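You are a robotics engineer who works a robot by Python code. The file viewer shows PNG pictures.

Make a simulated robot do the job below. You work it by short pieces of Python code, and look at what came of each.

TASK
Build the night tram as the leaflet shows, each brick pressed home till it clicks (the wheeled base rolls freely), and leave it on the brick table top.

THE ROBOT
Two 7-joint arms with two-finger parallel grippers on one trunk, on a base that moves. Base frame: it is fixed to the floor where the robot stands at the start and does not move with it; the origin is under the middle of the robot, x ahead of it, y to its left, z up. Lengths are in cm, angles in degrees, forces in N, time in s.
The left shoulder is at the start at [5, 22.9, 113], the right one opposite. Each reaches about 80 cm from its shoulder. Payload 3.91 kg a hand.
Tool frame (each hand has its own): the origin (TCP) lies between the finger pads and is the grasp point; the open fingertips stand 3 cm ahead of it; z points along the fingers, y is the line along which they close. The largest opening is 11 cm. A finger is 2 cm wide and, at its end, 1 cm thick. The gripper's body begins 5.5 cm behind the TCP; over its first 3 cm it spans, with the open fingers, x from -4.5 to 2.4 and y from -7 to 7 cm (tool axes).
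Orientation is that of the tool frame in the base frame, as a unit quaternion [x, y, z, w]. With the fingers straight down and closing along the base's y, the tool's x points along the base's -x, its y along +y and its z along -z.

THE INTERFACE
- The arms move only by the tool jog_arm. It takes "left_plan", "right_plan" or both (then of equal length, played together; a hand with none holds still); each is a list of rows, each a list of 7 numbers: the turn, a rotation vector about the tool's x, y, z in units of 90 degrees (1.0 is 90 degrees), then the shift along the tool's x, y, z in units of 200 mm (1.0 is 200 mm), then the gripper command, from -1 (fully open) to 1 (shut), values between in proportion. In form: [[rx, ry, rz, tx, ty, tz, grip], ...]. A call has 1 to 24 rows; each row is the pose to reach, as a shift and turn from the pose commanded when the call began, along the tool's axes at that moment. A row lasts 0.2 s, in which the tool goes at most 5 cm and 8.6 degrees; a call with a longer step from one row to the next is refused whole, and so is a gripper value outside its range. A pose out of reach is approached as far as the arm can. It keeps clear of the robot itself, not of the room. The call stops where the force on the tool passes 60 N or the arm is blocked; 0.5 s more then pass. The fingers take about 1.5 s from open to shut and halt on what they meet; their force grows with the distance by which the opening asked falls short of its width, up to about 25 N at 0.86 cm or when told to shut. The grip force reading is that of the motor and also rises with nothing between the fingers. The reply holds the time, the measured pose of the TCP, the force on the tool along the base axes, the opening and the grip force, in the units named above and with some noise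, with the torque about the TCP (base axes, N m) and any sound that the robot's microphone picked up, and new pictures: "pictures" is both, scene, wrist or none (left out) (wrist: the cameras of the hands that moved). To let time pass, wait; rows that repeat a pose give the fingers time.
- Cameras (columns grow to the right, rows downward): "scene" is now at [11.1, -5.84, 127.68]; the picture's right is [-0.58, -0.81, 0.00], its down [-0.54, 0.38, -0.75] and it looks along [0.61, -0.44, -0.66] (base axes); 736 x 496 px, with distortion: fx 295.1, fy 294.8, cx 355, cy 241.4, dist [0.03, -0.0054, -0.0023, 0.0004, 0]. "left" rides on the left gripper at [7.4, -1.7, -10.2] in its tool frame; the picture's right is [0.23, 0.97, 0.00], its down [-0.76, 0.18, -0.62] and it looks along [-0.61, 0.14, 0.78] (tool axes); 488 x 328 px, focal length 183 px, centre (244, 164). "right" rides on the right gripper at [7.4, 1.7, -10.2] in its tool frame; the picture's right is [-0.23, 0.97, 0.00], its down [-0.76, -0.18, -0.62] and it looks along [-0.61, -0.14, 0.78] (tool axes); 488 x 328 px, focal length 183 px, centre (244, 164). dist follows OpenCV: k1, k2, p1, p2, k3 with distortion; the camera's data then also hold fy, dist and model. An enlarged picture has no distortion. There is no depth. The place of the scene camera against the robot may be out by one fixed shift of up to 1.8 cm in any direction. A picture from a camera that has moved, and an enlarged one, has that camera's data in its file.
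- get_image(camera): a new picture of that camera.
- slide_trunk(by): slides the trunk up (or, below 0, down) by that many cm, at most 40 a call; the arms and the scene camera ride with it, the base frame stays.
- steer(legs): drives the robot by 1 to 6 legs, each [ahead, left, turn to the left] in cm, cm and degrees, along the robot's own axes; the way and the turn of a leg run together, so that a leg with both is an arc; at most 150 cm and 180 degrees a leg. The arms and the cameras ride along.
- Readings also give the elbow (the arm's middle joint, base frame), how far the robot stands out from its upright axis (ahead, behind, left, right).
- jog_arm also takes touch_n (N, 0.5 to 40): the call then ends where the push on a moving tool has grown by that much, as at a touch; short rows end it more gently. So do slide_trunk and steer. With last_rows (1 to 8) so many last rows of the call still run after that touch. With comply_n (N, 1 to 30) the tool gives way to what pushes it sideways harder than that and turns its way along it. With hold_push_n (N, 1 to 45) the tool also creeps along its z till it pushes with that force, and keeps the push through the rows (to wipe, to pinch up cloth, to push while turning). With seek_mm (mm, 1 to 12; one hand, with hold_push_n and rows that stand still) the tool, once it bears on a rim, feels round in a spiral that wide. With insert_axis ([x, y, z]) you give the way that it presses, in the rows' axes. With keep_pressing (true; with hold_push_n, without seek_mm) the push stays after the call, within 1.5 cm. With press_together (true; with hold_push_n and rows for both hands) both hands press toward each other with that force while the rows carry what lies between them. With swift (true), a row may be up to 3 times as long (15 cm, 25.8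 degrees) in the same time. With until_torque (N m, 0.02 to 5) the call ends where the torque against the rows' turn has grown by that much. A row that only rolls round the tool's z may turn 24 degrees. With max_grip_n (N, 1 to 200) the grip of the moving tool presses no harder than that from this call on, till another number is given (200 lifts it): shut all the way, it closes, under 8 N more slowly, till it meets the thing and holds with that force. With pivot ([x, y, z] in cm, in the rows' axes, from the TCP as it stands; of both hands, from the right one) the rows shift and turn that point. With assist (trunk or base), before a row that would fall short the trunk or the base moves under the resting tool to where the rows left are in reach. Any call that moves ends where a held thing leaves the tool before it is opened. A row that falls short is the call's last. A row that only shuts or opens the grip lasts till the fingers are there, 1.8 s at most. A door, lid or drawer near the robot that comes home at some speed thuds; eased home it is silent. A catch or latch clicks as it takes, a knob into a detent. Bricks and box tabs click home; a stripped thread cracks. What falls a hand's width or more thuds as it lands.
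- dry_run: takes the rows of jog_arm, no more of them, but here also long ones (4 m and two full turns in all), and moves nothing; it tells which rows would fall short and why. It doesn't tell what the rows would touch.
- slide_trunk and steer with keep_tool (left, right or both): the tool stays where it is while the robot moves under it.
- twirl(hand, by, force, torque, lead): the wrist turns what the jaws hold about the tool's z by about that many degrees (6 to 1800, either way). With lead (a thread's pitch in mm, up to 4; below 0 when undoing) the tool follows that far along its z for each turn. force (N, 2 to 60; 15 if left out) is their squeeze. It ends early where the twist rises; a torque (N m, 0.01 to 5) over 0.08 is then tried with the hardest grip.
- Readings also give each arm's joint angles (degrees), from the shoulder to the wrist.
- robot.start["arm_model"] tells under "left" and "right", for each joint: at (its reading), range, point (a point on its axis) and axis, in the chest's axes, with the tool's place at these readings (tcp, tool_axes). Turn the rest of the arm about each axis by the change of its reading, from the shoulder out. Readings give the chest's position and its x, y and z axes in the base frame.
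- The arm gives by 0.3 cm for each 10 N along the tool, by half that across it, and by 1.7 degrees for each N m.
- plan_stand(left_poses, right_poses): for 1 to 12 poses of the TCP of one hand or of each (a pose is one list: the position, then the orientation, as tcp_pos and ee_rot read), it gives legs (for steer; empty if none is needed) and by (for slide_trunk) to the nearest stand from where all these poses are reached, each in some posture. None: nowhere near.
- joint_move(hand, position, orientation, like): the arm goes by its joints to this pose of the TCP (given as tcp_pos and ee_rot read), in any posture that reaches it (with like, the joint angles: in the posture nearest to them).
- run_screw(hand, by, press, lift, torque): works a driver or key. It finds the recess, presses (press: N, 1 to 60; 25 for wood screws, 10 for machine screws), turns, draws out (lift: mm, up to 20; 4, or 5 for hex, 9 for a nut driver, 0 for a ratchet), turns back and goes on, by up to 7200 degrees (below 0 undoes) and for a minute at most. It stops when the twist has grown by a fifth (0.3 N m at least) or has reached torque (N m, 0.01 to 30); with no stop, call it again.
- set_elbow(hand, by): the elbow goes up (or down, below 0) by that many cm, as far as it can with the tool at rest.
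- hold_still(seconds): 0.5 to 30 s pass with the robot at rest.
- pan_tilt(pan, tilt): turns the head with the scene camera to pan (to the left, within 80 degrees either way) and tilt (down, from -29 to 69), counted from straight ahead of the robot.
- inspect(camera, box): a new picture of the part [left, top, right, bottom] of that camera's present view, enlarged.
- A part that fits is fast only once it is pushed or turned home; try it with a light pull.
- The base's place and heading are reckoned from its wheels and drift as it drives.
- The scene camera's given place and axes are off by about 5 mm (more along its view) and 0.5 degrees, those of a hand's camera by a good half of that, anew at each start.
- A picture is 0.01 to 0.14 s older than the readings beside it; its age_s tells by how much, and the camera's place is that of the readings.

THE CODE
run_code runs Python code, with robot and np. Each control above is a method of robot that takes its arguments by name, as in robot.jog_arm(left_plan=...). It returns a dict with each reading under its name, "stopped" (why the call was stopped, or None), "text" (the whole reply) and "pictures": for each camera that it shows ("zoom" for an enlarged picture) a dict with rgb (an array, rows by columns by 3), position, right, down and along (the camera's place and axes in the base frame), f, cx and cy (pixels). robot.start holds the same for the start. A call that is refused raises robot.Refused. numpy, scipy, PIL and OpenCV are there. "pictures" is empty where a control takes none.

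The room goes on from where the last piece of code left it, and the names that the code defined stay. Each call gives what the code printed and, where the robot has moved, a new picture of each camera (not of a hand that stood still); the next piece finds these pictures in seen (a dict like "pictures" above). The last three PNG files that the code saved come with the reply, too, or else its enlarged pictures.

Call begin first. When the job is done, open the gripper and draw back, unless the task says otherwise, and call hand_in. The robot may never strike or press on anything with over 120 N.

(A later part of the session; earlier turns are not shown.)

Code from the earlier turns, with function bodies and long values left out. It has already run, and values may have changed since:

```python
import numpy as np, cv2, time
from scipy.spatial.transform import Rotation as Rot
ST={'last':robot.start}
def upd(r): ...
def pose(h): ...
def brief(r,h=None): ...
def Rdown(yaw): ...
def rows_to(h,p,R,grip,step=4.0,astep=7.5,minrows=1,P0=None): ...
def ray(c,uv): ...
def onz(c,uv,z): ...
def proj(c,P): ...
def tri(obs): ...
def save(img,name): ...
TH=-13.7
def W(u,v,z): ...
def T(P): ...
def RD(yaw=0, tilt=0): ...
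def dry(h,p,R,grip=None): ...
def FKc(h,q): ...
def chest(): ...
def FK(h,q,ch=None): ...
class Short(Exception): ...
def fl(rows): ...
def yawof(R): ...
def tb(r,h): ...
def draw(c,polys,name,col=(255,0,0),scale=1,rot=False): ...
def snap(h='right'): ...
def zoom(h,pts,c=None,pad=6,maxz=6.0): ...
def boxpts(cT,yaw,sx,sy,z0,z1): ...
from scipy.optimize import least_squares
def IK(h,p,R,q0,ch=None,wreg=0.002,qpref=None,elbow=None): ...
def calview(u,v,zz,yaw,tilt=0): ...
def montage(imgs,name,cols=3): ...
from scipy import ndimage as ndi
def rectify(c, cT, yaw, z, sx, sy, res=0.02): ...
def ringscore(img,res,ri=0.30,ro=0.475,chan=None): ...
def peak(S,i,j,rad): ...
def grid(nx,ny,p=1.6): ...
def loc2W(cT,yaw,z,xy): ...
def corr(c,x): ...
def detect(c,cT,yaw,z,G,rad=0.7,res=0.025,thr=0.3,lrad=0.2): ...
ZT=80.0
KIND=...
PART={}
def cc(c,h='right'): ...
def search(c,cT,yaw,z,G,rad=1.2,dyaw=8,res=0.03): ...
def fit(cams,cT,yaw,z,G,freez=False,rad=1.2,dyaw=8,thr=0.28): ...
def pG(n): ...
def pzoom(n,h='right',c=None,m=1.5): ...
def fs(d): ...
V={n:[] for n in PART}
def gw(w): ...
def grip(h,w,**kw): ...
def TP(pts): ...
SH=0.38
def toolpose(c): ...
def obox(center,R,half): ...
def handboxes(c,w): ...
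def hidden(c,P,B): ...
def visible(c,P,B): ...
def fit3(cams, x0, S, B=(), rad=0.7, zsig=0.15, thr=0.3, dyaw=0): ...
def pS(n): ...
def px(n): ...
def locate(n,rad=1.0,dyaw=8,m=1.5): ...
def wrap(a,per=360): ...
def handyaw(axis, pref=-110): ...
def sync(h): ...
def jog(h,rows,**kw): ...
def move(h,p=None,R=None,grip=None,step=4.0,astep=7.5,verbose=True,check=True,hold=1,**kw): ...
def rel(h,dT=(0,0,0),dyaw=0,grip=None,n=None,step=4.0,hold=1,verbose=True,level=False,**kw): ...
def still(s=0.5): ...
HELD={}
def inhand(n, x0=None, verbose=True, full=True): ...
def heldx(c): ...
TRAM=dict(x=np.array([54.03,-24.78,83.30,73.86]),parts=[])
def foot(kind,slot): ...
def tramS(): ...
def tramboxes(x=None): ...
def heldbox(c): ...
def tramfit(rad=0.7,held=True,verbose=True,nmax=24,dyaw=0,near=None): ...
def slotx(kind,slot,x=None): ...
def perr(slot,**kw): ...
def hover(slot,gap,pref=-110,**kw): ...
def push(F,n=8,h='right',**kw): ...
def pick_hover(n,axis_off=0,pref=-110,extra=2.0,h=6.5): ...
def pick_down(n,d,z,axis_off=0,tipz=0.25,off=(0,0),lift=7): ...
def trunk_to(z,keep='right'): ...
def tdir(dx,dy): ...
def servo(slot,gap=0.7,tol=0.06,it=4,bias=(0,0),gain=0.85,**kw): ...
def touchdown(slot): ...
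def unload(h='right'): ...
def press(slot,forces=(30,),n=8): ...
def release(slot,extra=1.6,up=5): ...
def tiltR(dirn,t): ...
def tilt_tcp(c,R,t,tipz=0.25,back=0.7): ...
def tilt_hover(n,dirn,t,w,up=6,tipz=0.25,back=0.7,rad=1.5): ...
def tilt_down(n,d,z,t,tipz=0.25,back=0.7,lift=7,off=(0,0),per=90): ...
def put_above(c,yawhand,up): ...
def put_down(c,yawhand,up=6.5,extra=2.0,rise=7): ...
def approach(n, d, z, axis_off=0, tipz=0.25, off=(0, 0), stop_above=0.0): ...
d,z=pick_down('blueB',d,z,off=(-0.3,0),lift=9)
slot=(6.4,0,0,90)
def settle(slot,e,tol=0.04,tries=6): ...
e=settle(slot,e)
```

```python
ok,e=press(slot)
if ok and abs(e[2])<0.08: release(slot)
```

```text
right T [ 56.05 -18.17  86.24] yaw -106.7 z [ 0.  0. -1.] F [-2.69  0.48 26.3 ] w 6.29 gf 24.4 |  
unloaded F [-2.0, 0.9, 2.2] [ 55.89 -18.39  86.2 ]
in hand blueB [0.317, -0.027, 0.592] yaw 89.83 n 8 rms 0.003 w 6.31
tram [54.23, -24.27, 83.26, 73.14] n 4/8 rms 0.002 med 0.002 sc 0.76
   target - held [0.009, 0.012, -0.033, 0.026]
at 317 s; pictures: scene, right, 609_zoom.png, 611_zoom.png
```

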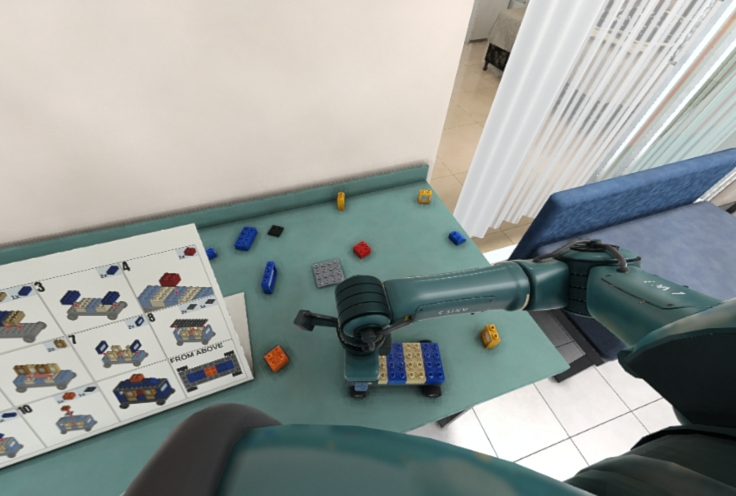

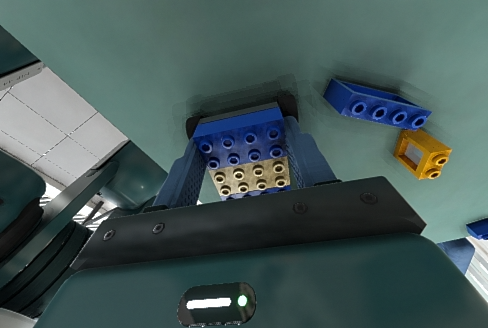

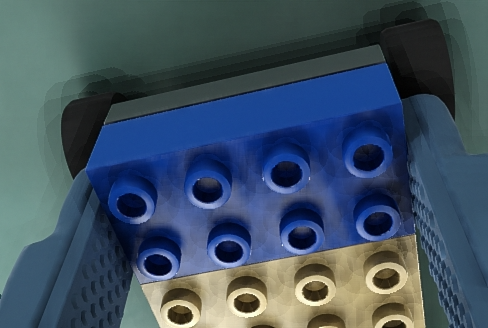

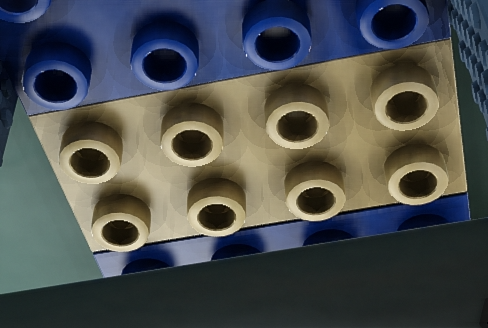

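```python
release(slot,up=4)
def toppress(xy,ztop,forces=(36,),w=0.0,yawoff=-180,n=8):
    # press with shut fingertips on stud tops at tram-frame xy, height ztop above the base's top
    x=TRAM['x']; P=loc2W(x[:2],x[3],x[2],[xy[0],xy[1],ztop+3])[0]; R=RD(x[3]+yawoff)
    if abs(ST['last']['right_grip_width']-w)>0.3: grip('right',w,hold=0,verbose=False)
    move('right',P+[0,0,1.0],R,verbose=False); still()
    d,z=tramfit(held=False); x=TRAM['x']; P=loc2W(x[:2],x[3],x[2],[xy[0],xy[1],ztop+3])[0]
    dv=T(P-toolpose(z)[0]); print('dv',dv)
    rel('right',(dv[0],dv[1],0),hold=1,verbose=False)
    r=rel('right',(0,0,dv[2]-0.6),n=16,touch_n=3.5,verbose=False); print('touch',bool(r['stopped']),T(pose('right')[0]))
    ck=False
    for F in forces:
        r=push(F,n); ck|='click' in r['text']
        if ck: break
    unload(); rel('right',(0,0,3),step=1.5,verbose=False); still()
    return ck
print(toppress((6.1,0),1.92+SH,w=0.3))
d,z=tramfit(held=False,nmax=40)
```

```text
right T [ 55.92 -18.31  90.  ] yaw -106.8 z [-0. -0. -1.] F [-0.48  0.71  0.1 ] w 7.89 gf 0.0 |  
tram [54.09, -24.33, 83.19, 73.13] n 24/24 rms 0.013 med 0.017 sc 0.67
tram [54.18, -24.19, 83.13, 73.26] n 10/6 rms 0.010 med 0.010 sc 0.79
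dv [ 0.09 -0.03 -0.88]
touch True [ 56.02 -18.43  88.54]
right T [ 56.09 -18.2   88.45] yaw -106.7 z [ 0.01  0.01 -1.  ] F [-0.63 -0.36 35.2 ] w 0.32 gf 0.0 |  heard: click
unloaded F [0.3, -0.1, 4.2] [ 56.05 -18.42  88.57]
True
tram [54.31, -24.09, 83.24, 73.16] n 6/6 rms 0.004 med 0.005 sc 0.92
at 333 s; pictures: scene, right, 617_zoom.png, 623_zoom.png, 633_zoom.png
```

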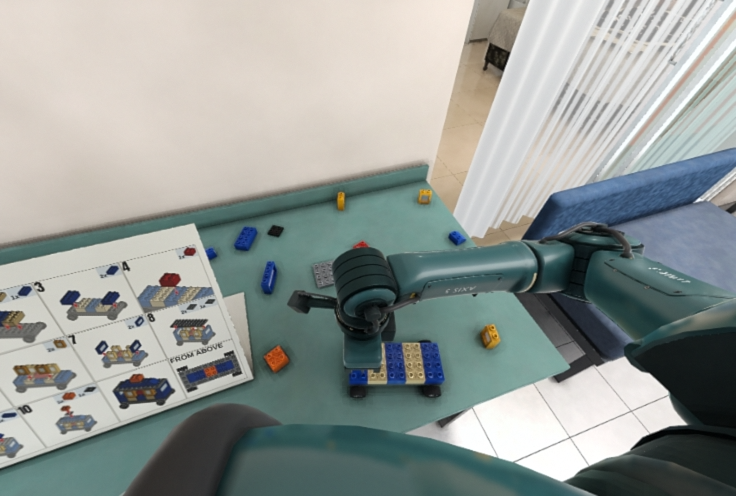

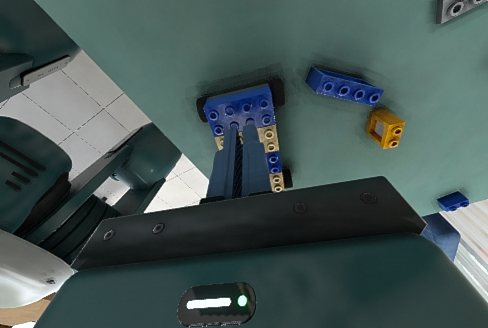

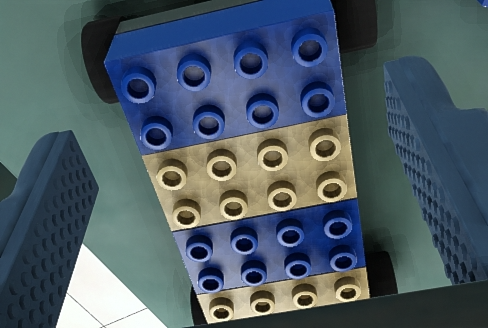

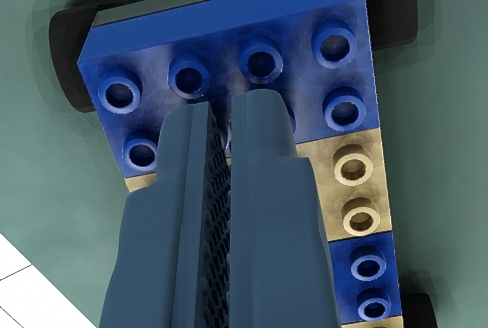

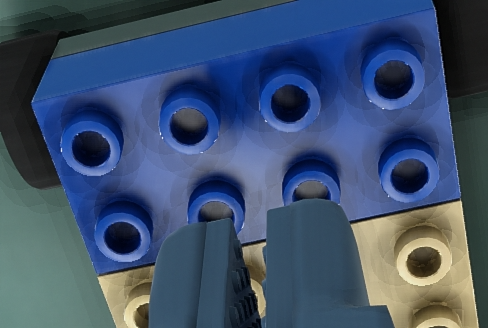

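```python
move('right',W(66,-26,93),RD(-100),grip=gw(5.2))
trunk_to(119)
d,z=pick_hover('red',pref=-100)
d,z=pick_down('red',d,z,tipz=0.65,lift=9)
move('right',W(64,-26,94),RD(-100))
trunk_to(126)
slot=(0,0,1.92,0)
hover(slot,2.5); still(); print(ST['last']['right_joint angles'])
servo(slot); e=touchdown(slot); e=settle(slot,e)
```

```text
right T [ 65.93 -26.04  93.08] yaw -100.1 z [-0.  0. -1.] F [ 0.05 -0.19 -0.6 ] w 5.23 gf 0.1 |  
trunk 119.26 None
right T [ 82.68 -27.45  89.17] yaw -73.9 z [ 0.   -0.01 -1.  ] F [ 1.23 -1.24 -0.5 ] w 5.23 gf 0.1 |  
red c [ 82.71 -27.55] yaw 19.4 z 82.45 n 4 rms 0.002 sc 0.65 of 4
[67.5, 28.6, -72.5, 71.4, -111.0, 89.7, -66.2]
right T [ 82.73 -27.75  83.82] yaw -70.7 z [-0.  0. -1.] F [-0.05 -0.22 -0.3 ] w 5.23 gf 0.2 |  
red c [ 82.48 -27.49] yaw 19.5 z 82.40 n 4 rms 0.004 sc 0.65 of 4
[-0.14  0.24 -0.04] 0.22567496917312724
right T [ 82.64 -27.56  83.7 ] yaw -70.3 z [-0.  0. -1.] F [0.58 0.14 0.5 ] w 3.04 gf 25.0 |  
in hand red [-0.038, -0.017, 1.327] yaw 89.66 n 4 rms 0.011 w 3.04
right T [ 82.61 -27.52  92.72] yaw -70.3 z [-0.  0. -1.] F [0.32 0.8  0.7 ] w 3.04 gf 25.3 |  
in hand red [-0.016, -0.013, 1.294] yaw 89.68 n 4 rms 0.009 w 3.04
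right T [ 64.08 -25.92  94.02] yaw -100.0 z [ 0.  0. -1.] F [ 0.08  0.95 -0.2 ] w 3.04 gf 25.2 |  
trunk 125.84 None
right T [ 54.55 -24.06  91.15] yaw -106.5 z [-0. -0. -1.] F [0.25 0.68 0.5 ] w 3.04 gf 25.2 |  
[43.3, 47.1, -77.5, 131.9, -128.1, 93.4, 6.9]
tram [54.15, -24.09, 83.32, 73.16] n 24/23 rms 0.011 med 0.013 sc 0.62
   target - held [-0.312, -0.119, -2.416, -0.09]
tram [54.19, -24.06, 83.19, 73.05] n 23/19 rms 0.013 med 0.015 sc 0.61
   target - held [0.002, 0.144, -0.753, -0.126]
tram [54.11, -24.13, 83.22, 73.06] n 21/18 rms 0.012 med 0.015 sc 0.63
   target - held [0.04, -0.023, -0.574, -0.101]
touch: True
tram [54.2, -24.28, 83.14, 73.37] n 21/21 rms 0.010 med 0.014 sc 0.63
   target - held [-0.02, -0.066, -0.406, 0.116]
   target - held [-0.035, -0.069, -0.413, 0.101]
touch: True
tram [54.14, -24.39, 83.3, 73.31] n 21/21 rms 0.011 med 0.015 sc 0.63
   target - held [-0.026, -0.066, -0.404, 0.123]
   target - held [-0.026, -0.069, -0.403, 0.136]
touch: True
tram [54.12, -24.3, 83.2, 73.37] n 21/21 rms 0.012 med 0.014 sc 0.63
   target - held [-0.025, -0.065, -0.401, 0.131]
   target - held [-0.03, -0.063, -0.396, 0.103]
touch: True
tram [53.93, -24.39, 83.22, 73.38] n 21/19 rms 0.014 med 0.017 sc 0.63
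   target - held [-0.036, -0.067, -0.401, 0.124]
   target - held [-0.024, -0.067, -0.404, 0.155]
touch: True
tram [54.18, -24.47, 83.17, 73.34] n 21/21 rms 0.013 med 0.018 sc 0.63
   target - held [-0.024, -0.069, -0.405, 0.139]
   target - held [-0.032, -0.067, -0.405, 0.162]
touch: True
tram [53.87, -24.52, 83.14, 73.35] n 21/20 rms 0.013 med 0.019 sc 0.63
   target - held [-0.035, -0.065, -0.409, 0.171]
   target - held [-0.031, -0.067, -0.4, 0.147]
touch: True
tram [53.97, -24.66, 83.19, 73.35] n 21/21 rms 0.013 med 0.017 sc 0.64
   target - held [-0.031, -0.069, -0.407, 0.159]
Traceback (most recent call last):
  File "code65", line 10, in <module>
    servo(slot); e=touchdown(slot); e=settle(slot,e)
                                      ~~~~~~^^^^^^^^
  File "code62", line 10, in settle
    raise Exception('not centred')
Exception: not centred
at 372 s; pictures: scene, right, left, 707_zoom.png, 710_zoom.png, 714_zoom.png
```

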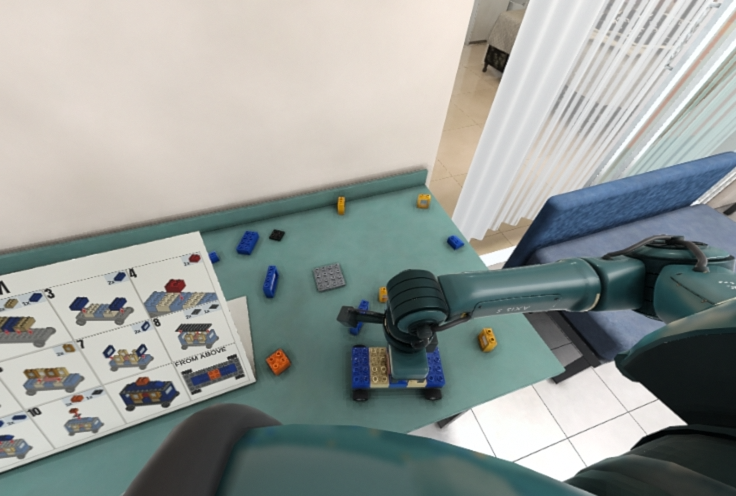

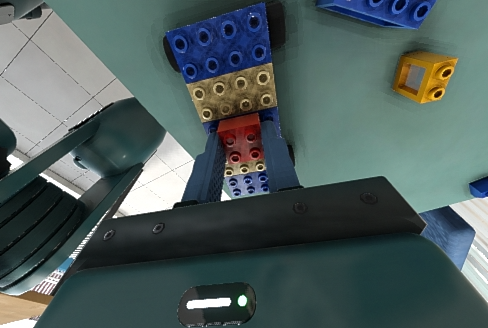

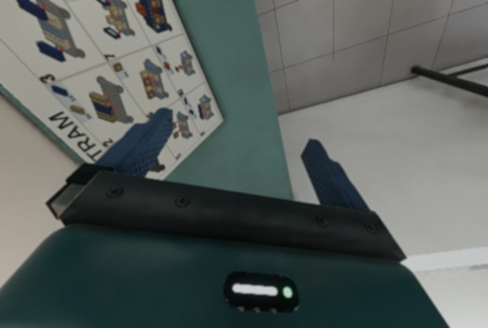

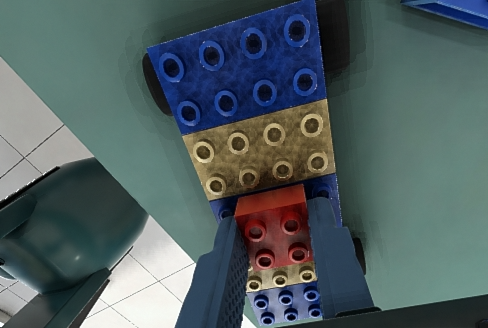

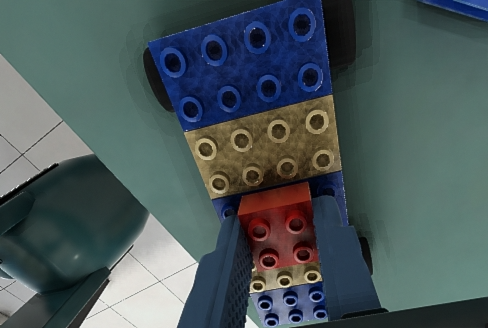

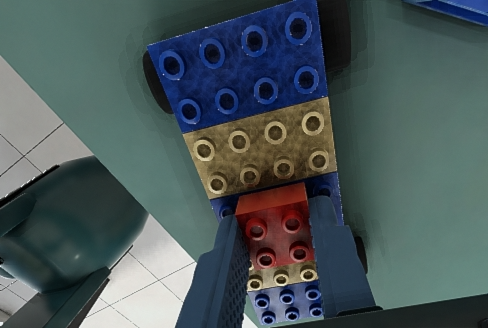

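```python
ok,e=press(slot,forces=(16,22))
if ok and abs(e[2])<0.12: release(slot,extra=1.2)
```

```text
right T [ 54.02 -24.4   88.88] yaw -106.3 z [ 0.  0. -1.] F [-0.17  0.68 15.3 ] w 3.04 gf 25.3 |  heard: click
unloaded F [-0.2, -0.3, 0.6] [ 53.89 -24.63  88.88]
in hand red [-0.01, -0.007, 1.283] yaw 90.03 n 4 rms 0.012 w 3.04
tram [53.86, -24.6, 83.28, 73.34] n 21/19 rms 0.016 med 0.017 sc 0.64
   target - held [-0.036, -0.062, -0.108, -0.209]
right T [ 53.9  -24.57  93.78] yaw -106.4 z [-0. -0. -1.] F [ 0.27  0.17 -0.2 ] w 4.25 gf 0.1 |  
tram [53.9, -24.67, 83.3, 73.35] n 34/34 rms 0.009 med 0.010 sc 0.58
at 380 s; pictures: scene, right, 721_zoom.png, 723_zoom.png, 728_zoom.png
```

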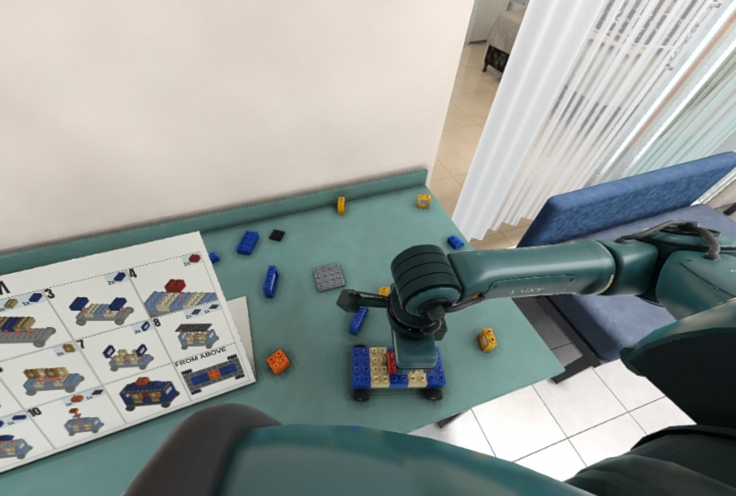

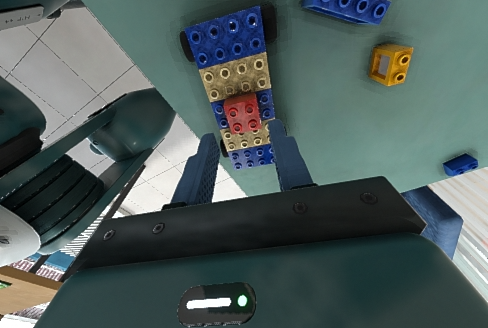

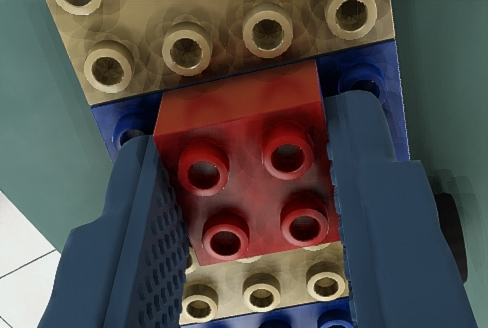

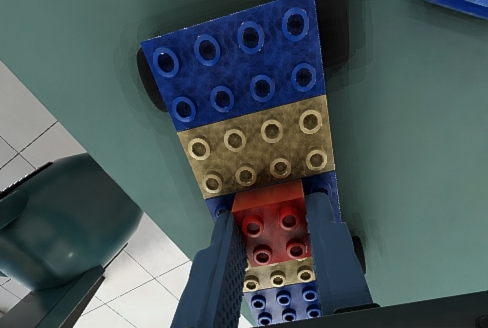

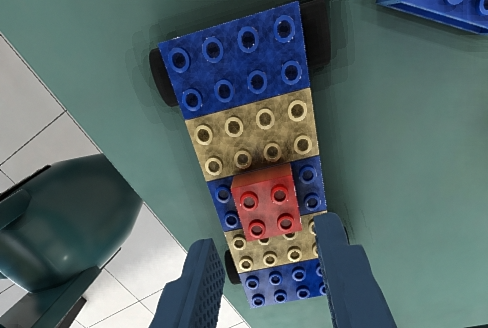

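```python
move('right',W(62,-28,94),RD(-70),grip=gw(6))
move('right',W(67.5,-28.5,90),RD(-14)); still()
d,z1=locate('yC',rad=1.5,dyaw=12); PART['yC'].update(c=d['c'],yaw=d['yaw']); z1=pzoom('yC',m=0.5)
move('right',W(69.3,-29,91),RD(-104))
move('right',W(71,-29.7,90),RD(-194)); still()
d,z2=locate('yC',rad=0.6,dyaw=3); z2=pzoom('yC',m=0.5)
montage([z1['rgb'],z2['rgb']],'a.png',2)
```

```text
right T [ 62.34 -27.99  93.97] yaw -70.3 z [-0.01 -0.   -1.  ] F [ 0.55 -1.    0.5 ] w 5.96 gf 0.1 |  
right T [ 67.38 -28.47  89.93] yaw -13.8 z [-0.  0. -1.] F [ 0.7   0.07 -0.1 ] w 5.96 gf 0.1 |  
yC None of 2
Traceback (most recent call last):
  File "code67", line 4, in <module>
    d,z1=locate('yC',rad=1.5,dyaw=12); PART['yC'].update(c=d['c'],yaw=d['yaw']); z1=pzoom('yC',m=0.5)
                                                           ~^^^^^
TypeError: 'NoneType' object is not subscriptable
at 384 s; pictures: scene, right, 736_zoom.png
```

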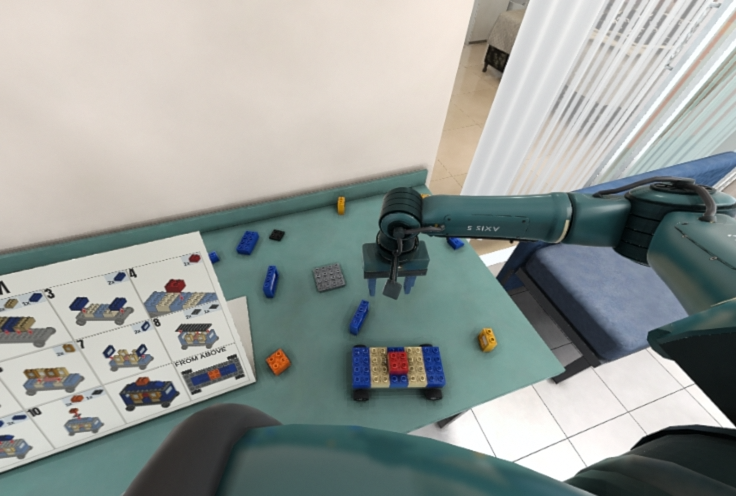

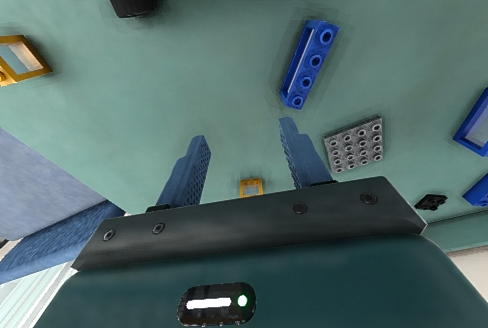

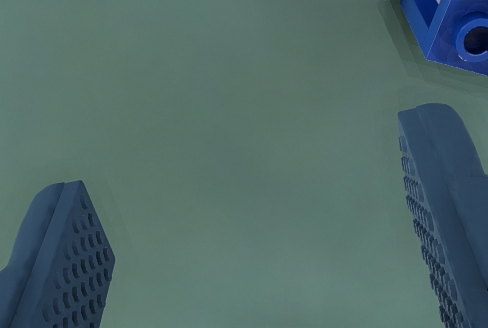

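```python
print(PART['yC'],PART['bwB'])
c=cc(snap()); print(T(c['position']))
print('bw',[T(onz(c,uv,84.2)) for uv in [(326,37),(298,101)]],'yellow foot',T(onz(c,(250,179),80)),'g44',T(onz(c,(355,146),81)))
za=robot.inspect(camera='right',box=[190,140,310,220])
move('right',W(60,-50,104),RD(-100))
zb=robot.inspect(camera='scene',box=[190,160,540,420])
```

```text
{'kind': 'w2', 'c': array([ 69.32, -29.29]), 'yaw': 76.0, 'z': 84.22} {'kind': 'w4', 'c': array([ 66.05, -21.87]), 'yaw': -43.0, 'z': 84.22}
[ 60.53 -24.69 100.12]
bw [array([ 64.23, -19.91,  84.2 ]), array([ 67.81, -23.05,  84.2 ])] yellow foot [ 77.99 -32.54  80.  ] g44 [ 78.03 -18.02  81.  ]
right T [ 60.31 -49.98 103.93] yaw -100.1 z [ 0.  0. -1.] F [0.49 0.12 0.3 ] w 5.96 gf 0.0 |
at 387 s; pictures: scene, right, 739_zoom.png, 742_zoom.png
```

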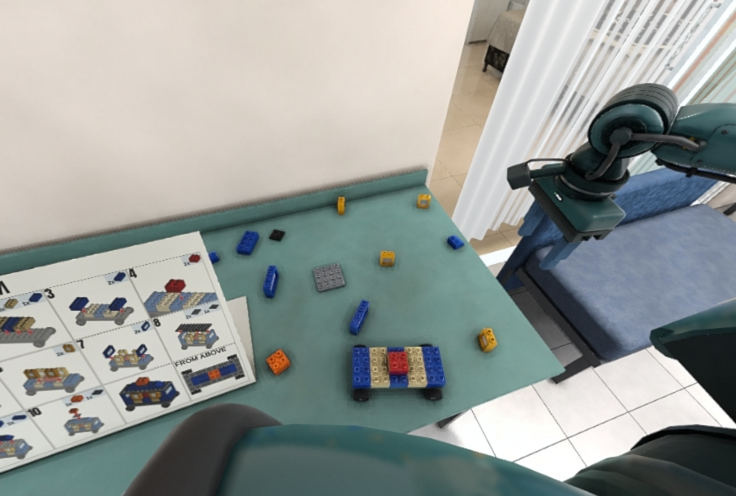

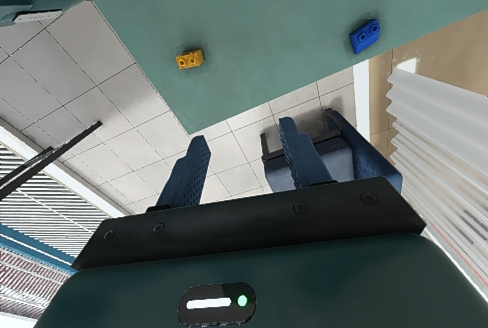

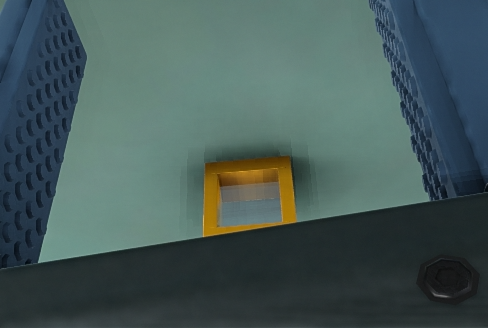

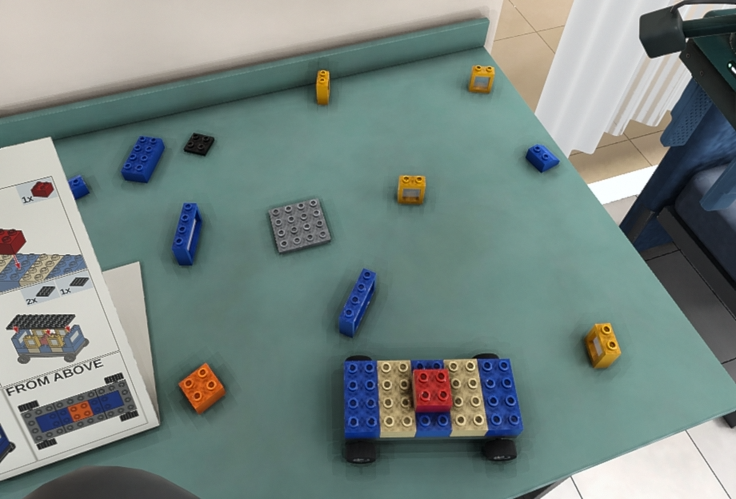

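```python
PART['yC'].update(c=np.array([78.8,-32.7]),yaw=76.)
move('right',W(77,-32.3,91),RD(-14)); still()
d,z1=locate('yC',rad=1.5,dyaw=12); PART['yC'].update(c=d['c'],yaw=d['yaw']); z1=pzoom('yC',m=0.5)
move('right',W(78.8,-32.7,91),RD(-104))
move('right',W(80.5,-33,91),RD(-194)); still()
d,z2=locate('yC',rad=0.6,dyaw=3); z2=pzoom('yC',m=0.5)
montage([z1['rgb'],z2['rgb']],'a.png',2)
```

```text
right T [ 77.   -32.34  90.91] yaw -14.1 z [ 0.  0. -1.] F [0.15 0.24 0.8 ] w 5.96 gf 0.0 |  
yC c [ 78.69 -32.83] yaw 69.8 z 84.24 n 2 rms 0.001 sc 0.73 of 2
right T [ 78.78 -32.71  91.01] yaw -104.3 z [-0. -0. -1.] F [-0.07 -0.12  0.2 ] w 5.96 gf 0.1 |  
right T [ 80.36 -32.81  91.12] yaw 165.9 z [ 0. -0. -1.] F [-0.36  0.63 -0.1 ] w 5.96 gf 0.0 |  
yC c [ 78.51 -32.59] yaw 69.7 z 84.24 n 2 rms 0.001 sc 0.72 of 2
at 397 s; pictures: scene, right, a.png
```

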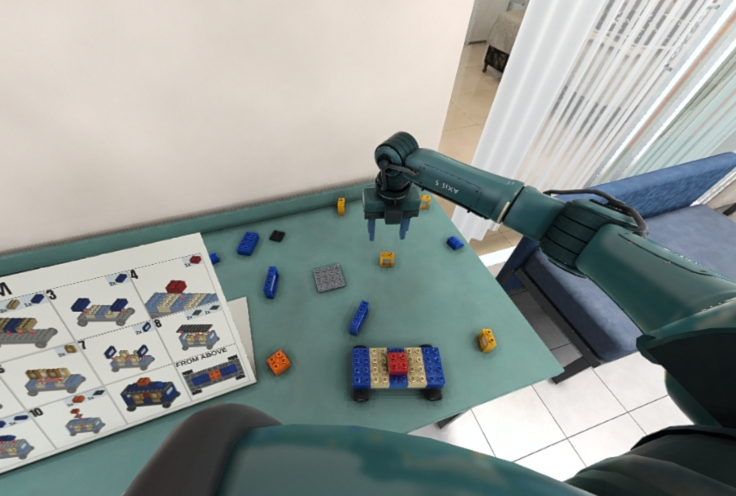

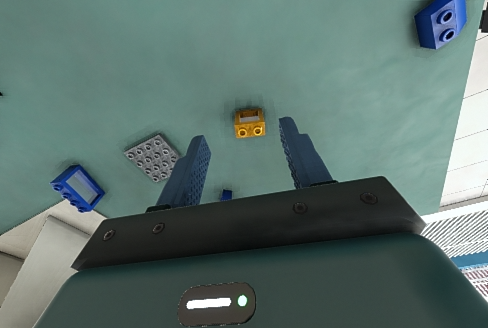

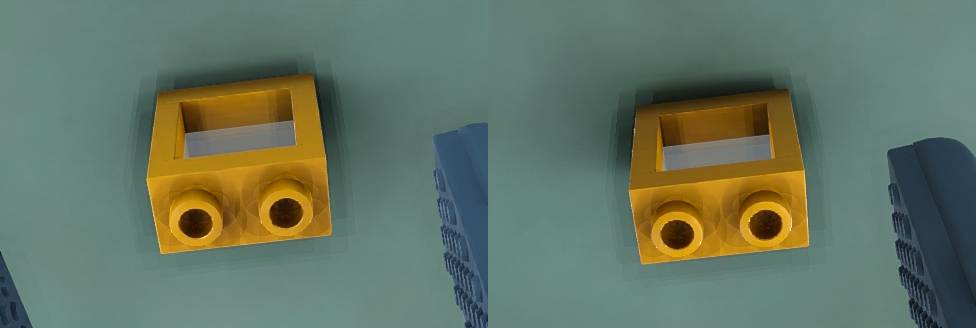

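```python
d,z=pick_hover('yC',axis_off=90,pref=-110,h=6.5)
d,z=pick_down('yC',d,z,axis_off=90,tipz=1.7,lift=8)
def wire(x,kind,cl=0.02):
    k=KIND[kind]; hx,hy=k[0]*0.8-cl,k[1]*0.8-cl; L=[]
    for zz in(-SH,-SH-k[2]): L.append(loc2W(x[:2],x[3],x[2],np.array([[hx,hy,zz],[-hx,hy,zz],[-hx,-hy,zz],[hx,-hy,zz],[hx,hy,zz]])))
    for a in(-1,1):
        for b in(-1,1): L.append(loc2W(x[:2],x[3],x[2],np.array([[a*hx,b*hy,-SH],[a*hx,b*hy,-SH-k[2]]])))
    t=np.linspace(0,2*np.pi,25)
    for g in grid(k[0],k[1]):
        for rr in(0.3,0.475): L.append(loc2W(x[:2],x[3],x[2],np.c_[g[0]+rr*np.cos(t),g[1]+rr*np.sin(t),0*t]))
    return L
ZH=z
draw(z,wire(d['x'],'w2'),'a.png',scale=3)
```

```text
right T [ 78.67 -32.72  90.63] yaw -109.9 z [ 0.01 -0.   -1.  ] F [ 0.31 -0.44  1.  ] w 3.55 gf 0.1 |  
yC c [ 78.62 -32.71] yaw 69.8 z 84.29 n 2 rms 0.002 sc 0.65 of 2
[57.7, 38.5, -69.7, 80.1, -114.4, 84.7, -31.5]
right T [ 78.46 -32.87  84.98] yaw -110.1 z [-0.01  0.   -1.  ] F [-0.07 -0.12 -0.6 ] w 3.55 gf 0.1 |  
yC c [ 78.59 -32.7 ] yaw 69.6 z 84.37 n 2 rms 0.002 sc 0.57 of 2
[ 0.04  0.21 -0.13] -0.3242024013173932
right T [ 78.61 -32.51  84.85] yaw -110.6 z [-0.01  0.   -1.  ] F [-0.19 -0.05  0.4 ] w 1.48 gf 25.2 |  
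in hand yC [0.057, 0.013, 0.277] yaw -179.38 n 2 rms 0.001 w 1.48
right T [ 78.58 -32.52  92.98] yaw -110.6 z [-0.01  0.   -1.  ] F [0.1  0.02 0.1 ] w 1.48 gf 25.2 |  
in hand yC [0.072, 0.018, 0.257] yaw -179.59 n 2 rms 0.000 w 1.48
at 407 s; pictures: scene, right, a.png
```

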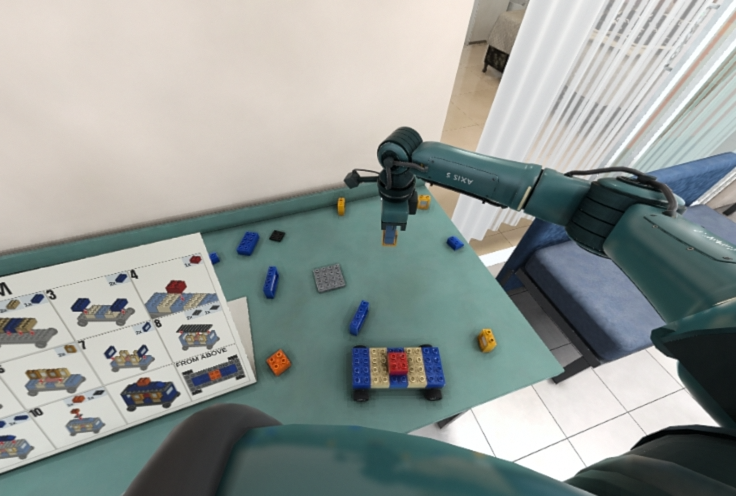

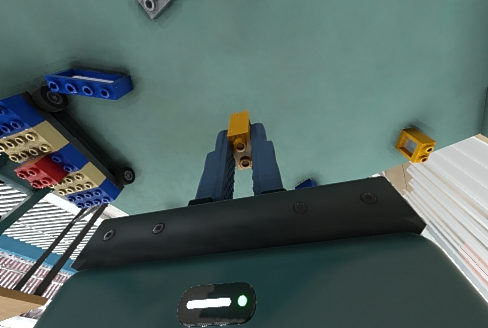

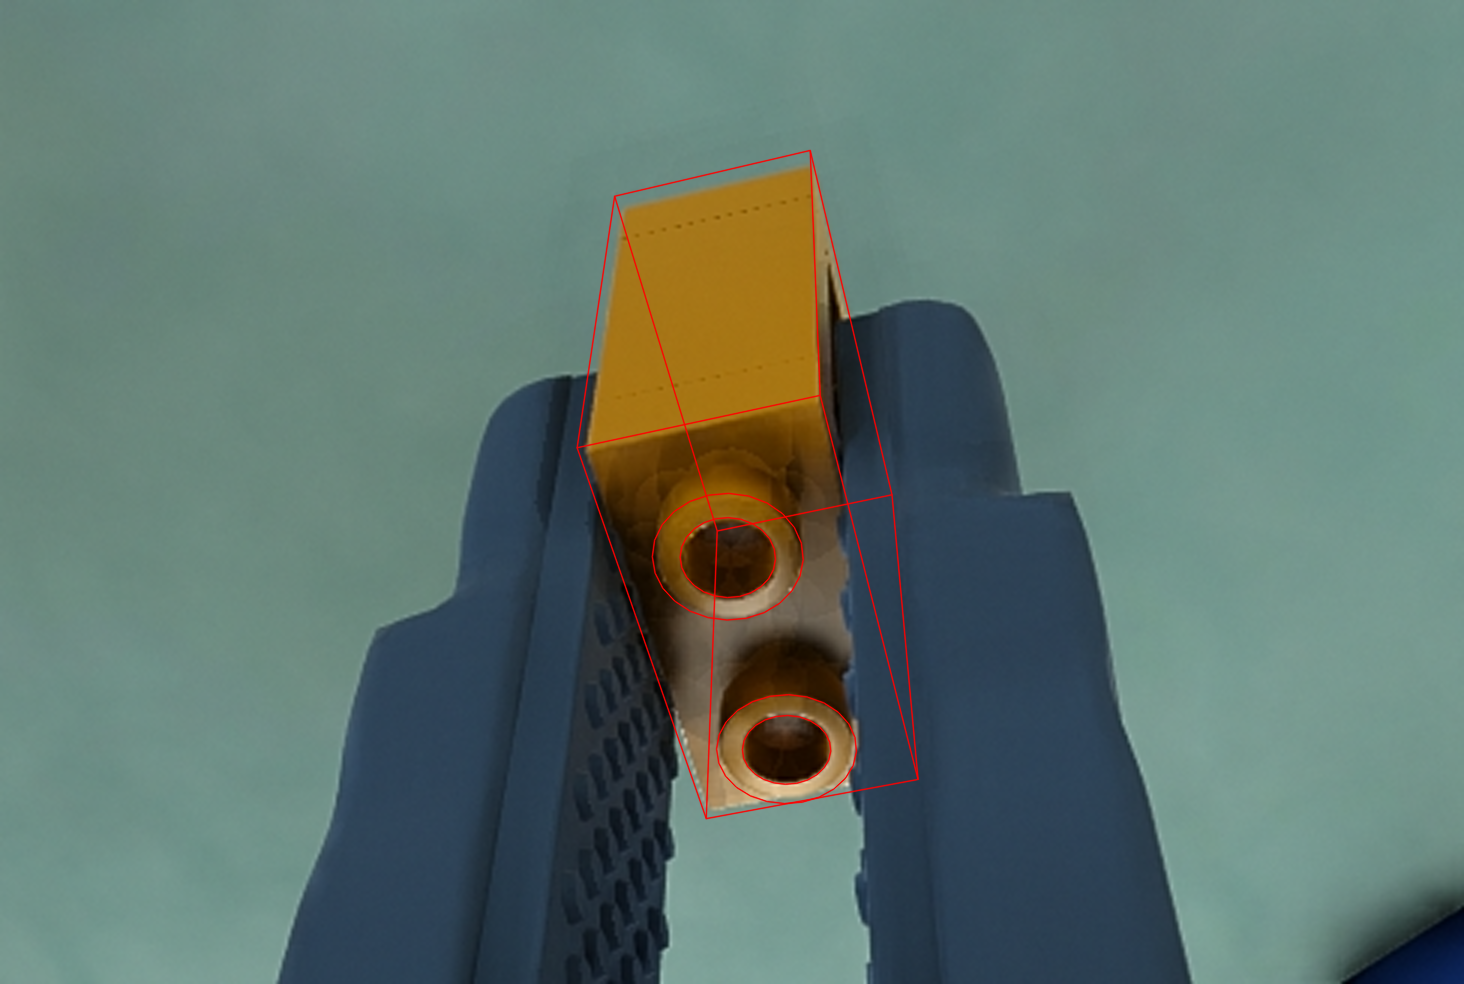

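```python
DIM=dict(cl=0.03,sh=0.38,ri=0.30,ro=0.47)
def esamples(kind,D):
    # points, tangents and kinds in the part's frame (origin: centre of the stud tops)
    k=KIND[kind]; hx,hy=k[0]*0.8-D['cl'],k[1]*0.8-D['cl']; zt=-D['sh']; zb=zt-k[2]; P=[];Tn=[];ty=[]
    def seg(a,b,n,t):
        a=np.array(a,float);b=np.array(b,float)
        for s in np.linspace(0.08,0.92,n): P.append(a+(b-a)*s);Tn.append((b-a)/np.linalg.norm(b-a));ty.append(t)
    if kind!='slope':
        for zz,t in((zt,0),(zb,1)):
            for s in(-1,1):
                seg([-hx,s*hy,zz],[hx,s*hy,zz],14,t); seg([s*hx,-hy,zz],[s*hx,hy,zz],14,t)
        if k[2]>1:
            for a in(-1,1):
                for b in(-1,1): seg([a*hx,b*hy,zt],[a*hx,b*hy,zb],8,2)
    for g in grid(k[0],k[1]):
        for rr,t in((D['ri'],3),(D['ro'],4)):
            for a in np.linspace(0,2*np.pi,12,endpoint=False):
                P.append([g[0]+rr*np.cos(a),g[1]+rr*np.sin(a),0]);Tn.append([-np.sin(a),np.cos(a),0]);ty.append(t)
    return np.array(P),np.array(Tn),np.array(ty)
def X2W(x,P,tilt=(0,0)):
    R=Rot.from_euler('z',TH+x[3],degrees=True)*Rot.from_rotvec([tilt[0],tilt[1],0],degrees=True)
    return W(*x[:3])+R.apply(P)
def eobs(c,x,kind,B,D,rad,tilt=(0,0)):
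    P,Tn,ty=esamples(kind,D); k=KIND[kind]; Pw=X2W(x,P,tilt)
    R=Rot.from_euler('z',TH+x[3],degrees=True)
    own=[obox(X2W(x,[0,0,-D['sh']-k[2]/2],tilt),R,[k[0]*0.8-D['cl']-0.03,k[1]*0.8-D['cl']-0.03,k[2]/2-0.03])]
    st=[obox(X2W(x,[g[0],g[1],-D['sh']/2],tilt),R,[0.5,0.5,D['sh']/2+0.04]) for g in grid(k[0],k[1])]
    ok=~hidden(c,Pw,list(B)+own); ok&=~((ty<3)&hidden(c,Pw,st))
    # outer ring: only its far half (a true silhouette)
    cen=X2W(x,P-np.cross(Tn,[0,0,1])*D['ro'],tilt); view=(cen-c['position'])*[1,1,0]; view/=np.linalg.norm(view,axis=1)[:,None]+1e-9
    ok&=~((ty==4))
    uv=proj(c,Pw); t2=proj(c,X2W(x,P+0.01*Tn,tilt))-uv; t2/=np.linalg.norm(t2,axis=1)[:,None]+1e-12; nn=np.c_[-t2[:,1],t2[:,0]]
    img=cv2.GaussianBlur(c['rgb'].astype(np.float32),(0,0),0.7); H,Wd=img.shape[:2]
    out=[]
    for i in np.where(ok)[0]:
        rp=rad*c['f']/np.linalg.norm(Pw[i]-c['position']); s=np.arange(-rp-1,rp+1.01,0.25)
        if not(rp+3<uv[i,0]<Wd-rp-3 and rp+3<uv[i,1]<H-rp-3): continue
        pr=0
        for o in((-1.5,0,1.5) if ty[i]<3 else (0,)):
            q=(uv[i]+o*t2[i])[None]+s[:,None]*nn[i]
            pr=pr+np.stack([ndi.map_coordinates(img[...,ch],[q[:,1],q[:,0]],order=1) for ch in range(3)],1)/(3 if ty[i]<3 else 1)
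        g=np.linalg.norm(pr[4:]-pr[:-4],axis=1); j=np.argmax(g)
        if g[j]<5 or j==0 or j==len(g)-1: continue
        lo,hi=max(0,j-4),min(len(g),j+5); w=np.clip(g[lo:hi]-0.5*g[j],0,None); sj=(s[2:-2][lo:hi]*w).sum()/w.sum()
        out.append((i,uv[i]+sj*nn[i],nn[i]))
    return np.array([o[0] for o in out]),np.array([o[1] for o in out]),np.array([o[2] for o in out]),ty
def efit(c,x0,kind,B=(),free=(),tiltfree=False,rads=(0.11,0.05,0.04)):
    x=np.array(x0,float); D=dict(DIM); tl=np.zeros(2)
    for rad in rads:
        idx,uv,nn,ty=eobs(c,x,kind,B,D,rad,tl)
        def f(y):
            D2=dict(D); D2.update(zip(free,y[6:])); P=esamples(kind,D2)[0] if free else P0
            e=((proj(c,X2W(y[:4],P[idx],y[4:6]))-uv)*nn).sum(1)/c['f']*14
            return np.r_[e,y[4:6]*(0.02 if tiltfree else 5),(y[6:]-np.array([DIM[k] for k in free]))*0.05]
        P0=esamples(kind,D)[0]
        s=least_squares(f,np.r_[x,tl,[D[k] for k in free]],loss='cauchy',f_scale=0.01); x=s.x[:4]; tl=s.x[4:6]; D.update(zip(free,s.x[6:]))
    e=f(s.x)[:len(idx)]
    return dict(x=x,tilt=tl,D=D,med=float(np.median(np.abs(e))),n=[int((ty[idx]==t).sum()) for t in range(4)],uv=uv)
tp,tR=toolpose(ZH); B=handboxes(ZH,1.48)
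for zz,x0,kind,nm in [(z1,px('yC'),'w2','face1'),(V['blueC'][2],[57.58,-38.54,82.26,2.7],'b24','b'),(V['blueD'][1],[61.8,-46.96,82.35,93.9],'b24','b'),(V['blueD'][0],[61.72,-47.17,82.44,94],'b24','b'),(V['yD'][0],[53.94,-44.24,84.26,-14],'w2','yD')]:
    x0=fit3([zz],x0,np.c_[grid(*KIND[kind][:2]),np.zeros(KIND[kind][0]*KIND[kind][1])],rad=0.5)['x']
    o=efit(zz,x0,kind,free=('cl','sh','ri')); print(nm,o['x']-x0,{k:round(float(v),3) for k,v in o['D'].items()},'%.4f'%o['med'],o['n'])
for fr,tf in[((),False),(('cl','sh','ri'),False),((),True)]:
    o=efit(ZH,d['x'],'w2',B,free=fr,tiltfree=tf); print('held',np.round(tR.inv().apply(W(*o['x'][:3])-tp),3).tolist(),wrap(o['x'][3]-yawof(tR)),o['tilt'],{k:round(float(v),3) for k,v in o['D'].items()},'%.4f'%o['med'],o['n'])
print(T(tR.apply([0,0,1])).tolist())
```

```text
face1 [ 0.01  0.01  0.   -0.05] {'cl': 0.02, 'sh': 0.4, 'ri': 0.293, 'ro': 0.47} 0.0028 [56, 10, 18, 24]
b [-0.01  0.01 -0.03  0.05] {'cl': 0.028, 'sh': 0.4, 'ri': 0.297, 'ro': 0.47} 0.0027 [55, 28, 20, 96]
b [ 0.02 -0.01 -0.04  0.05] {'cl': 0.034, 'sh': 0.399, 'ri': 0.294, 'ro': 0.47} 0.0030 [56, 28, 23, 96]
b [-0.   -0.   -0.01 -0.01] {'cl': 0.032, 'sh': 0.371, 'ri': 0.299, 'ro': 0.47} 0.0030 [47, 26, 25, 96]
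yD [-0.05 -0.05 -0.12 -0.2 ] {'cl': 0.024, 'sh': 0.416, 'ri': 0.302, 'ro': 0.47} 0.0036 [56, 28, 24, 24]
held [-0.167, -0.029, 0.584] 179.90776927999502 [-0.  0.] {'cl': 0.03, 'sh': 0.38, 'ri': 0.3, 'ro': 0.47} 0.0091 [18, 19, 16, 24]
held [-0.269, -0.052, 0.705] -179.94748659002607 [-0.  0.] {'cl': 0.018, 'sh': 0.474, 'ri': 0.304, 'ro': 0.47} 0.0047 [18, 19, 16, 24]
held [-0.086, -0.014, 0.477] -179.70244977230863 [-0.29  0.64] {'cl': 0.03, 'sh': 0.38, 'ri': 0.3, 'ro': 0.47} 0.0028 [19, 17, 16, 24]
[-0.004920726180889675, 0.00330825497671509, -0.9999824207969168]
at 407 s; pictures: none, as the robot has not moved
```

```python
SH=0.40; DIM.update(sh=0.40,cl=0.028,ri=0.297)
for n,p in PART.items(): p['z']=ZT+KIND[p['kind']][2]+SH
def heldpose(c):
    tp,tR=toolpose(c); return tp+tR.apply(HELD['p']), tR*HELD['R']
def heldx(c):
    P,R=heldpose(c); h=KIND[PART[HELD['n']]['kind']][2]+SH
    b=P+R.apply([0,0,-h]); ex=T(R.apply([1,0,0]))
    return np.r_[T(b)+[0,0,h],np.degrees(np.arctan2(ex[1],ex[0]))]
def inhand(n,x0=None,verbose=True,show=None):
    w=ST['last']['right_grip_width']; c=cc(snap()); tp,tR=toolpose(c); kind=PART[n]['kind']; k=KIND[kind]
    if x0 is None:
        P,R=heldpose(c); x0=np.r_[T(P),heldx(c)[3]]
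    z=cc(zoom('right',boxpts(x0[:2],x0[3],k[0]*1.6+0.6,k[1]*1.6+0.6,x0[2]-k[2]-SH,x0[2]),c)); B=handboxes(z,w)
    d=fit3([z],x0,pS(n),B,rad=0.6,zsig=0.03)
    o=efit(z,d['x'] if d else x0,kind,B,tiltfree=True)
    R=Rot.from_euler('z',TH+o['x'][3],degrees=True)*Rot.from_rotvec([*o['tilt'],0],degrees=True)
    HELD.update(n=n,p=tR.inv().apply(W(*o['x'][:3])-tp),R=tR.inv()*R,yaw=wrap(o['x'][3]-yawof(tR)),z=z,o=o)
    if verbose: print('in hand',n,np.round(HELD['p'],3).tolist(),'yaw %.2f'%HELD['yaw'],'tilt',o['tilt'],'edges',o['n'],'med %.4f'%o['med'],'w',w)
    if show:
        img=cv2.resize(z['rgb'],None,fx=2,fy=2,interpolation=cv2.INTER_CUBIC)
        for q in o['uv']: cv2.circle(img,(int(round(q[0]*2+0.5)),int(round(q[1]*2+0.5))),1,(255,0,0),-1)
        save(img,show)
    return o,z
def hover(slot,gap,pref=-110,level=True,**kw):
    kind=PART[HELD['n']]['kind']; t=slotx(kind,slot)
    per=90 if KIND[kind][0]==KIND[kind][1] else 180
    yw=pref+wrap(t[3]-HELD['yaw']-pref,per)
    R=Rot.from_euler('z',TH+yw+HELD['yaw'],degrees=True)*HELD['R'].inv() if level else RD(yw)
    assert np.degrees((R.inv()*RD(yw)).magnitude())<2.5
    return move('right',W(t[0],t[1],t[2]+gap)-R.apply(HELD['p']),R,**kw)
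def perr(slot,**kw):
    d,z=tramfit(**kw); kind=PART[HELD['n']]['kind']
    e=slotx(kind,slot)-heldx(z); e[3]=wrap(e[3],90 if KIND[kind][0]==KIND[kind][1] else 180)
    up=T(heldpose(z)[1].apply([0,0,1]))
    print('   target - held',np.round(e,3).tolist(),'lean',np.degrees(up[:2])); return e
o,z=inhand('yC',o['x'],show='a.png')
move('right',W(64,-28,96),RD(-107))
slot=(-3.2,-2.4,1.92,0)
print(slotx('w2',slot))
hover(slot,3.5); still(); print(ST['last']['right_joint angles'])
e=perr(slot)
```

```text
in hand yC [-0.124, -0.022, 0.524] yaw -179.76 tilt [-0.24  0.53] edges [18, 17, 16, 24] med 0.0026 w 1.48
right T [ 64.03 -27.82  95.83] yaw -107.0 z [ 0.  0. -1.] F [0.49 0.12 0.4 ] w 1.48 gf 24.6 |  
[ 55.28 -28.43  89.46  73.35]
right T [ 55.43 -28.49  93.59] yaw -107.0 z [-0.01  0.01 -1.  ] F [-0.02  0.1  -0.5 ] w 1.48 gf 25.5 |  
[45.1, 57.1, -73.8, 134.5, -121.9, 89.9, 1.0]
tram [53.79, -24.59, 83.14, 73.38] n 21/22 rms 0.011 med 0.015 sc 0.61
   target - held [-0.136, 0.129, -3.756, 0.045] lean [0.08 0.25]
at 410 s; pictures: scene, right, a.png
```

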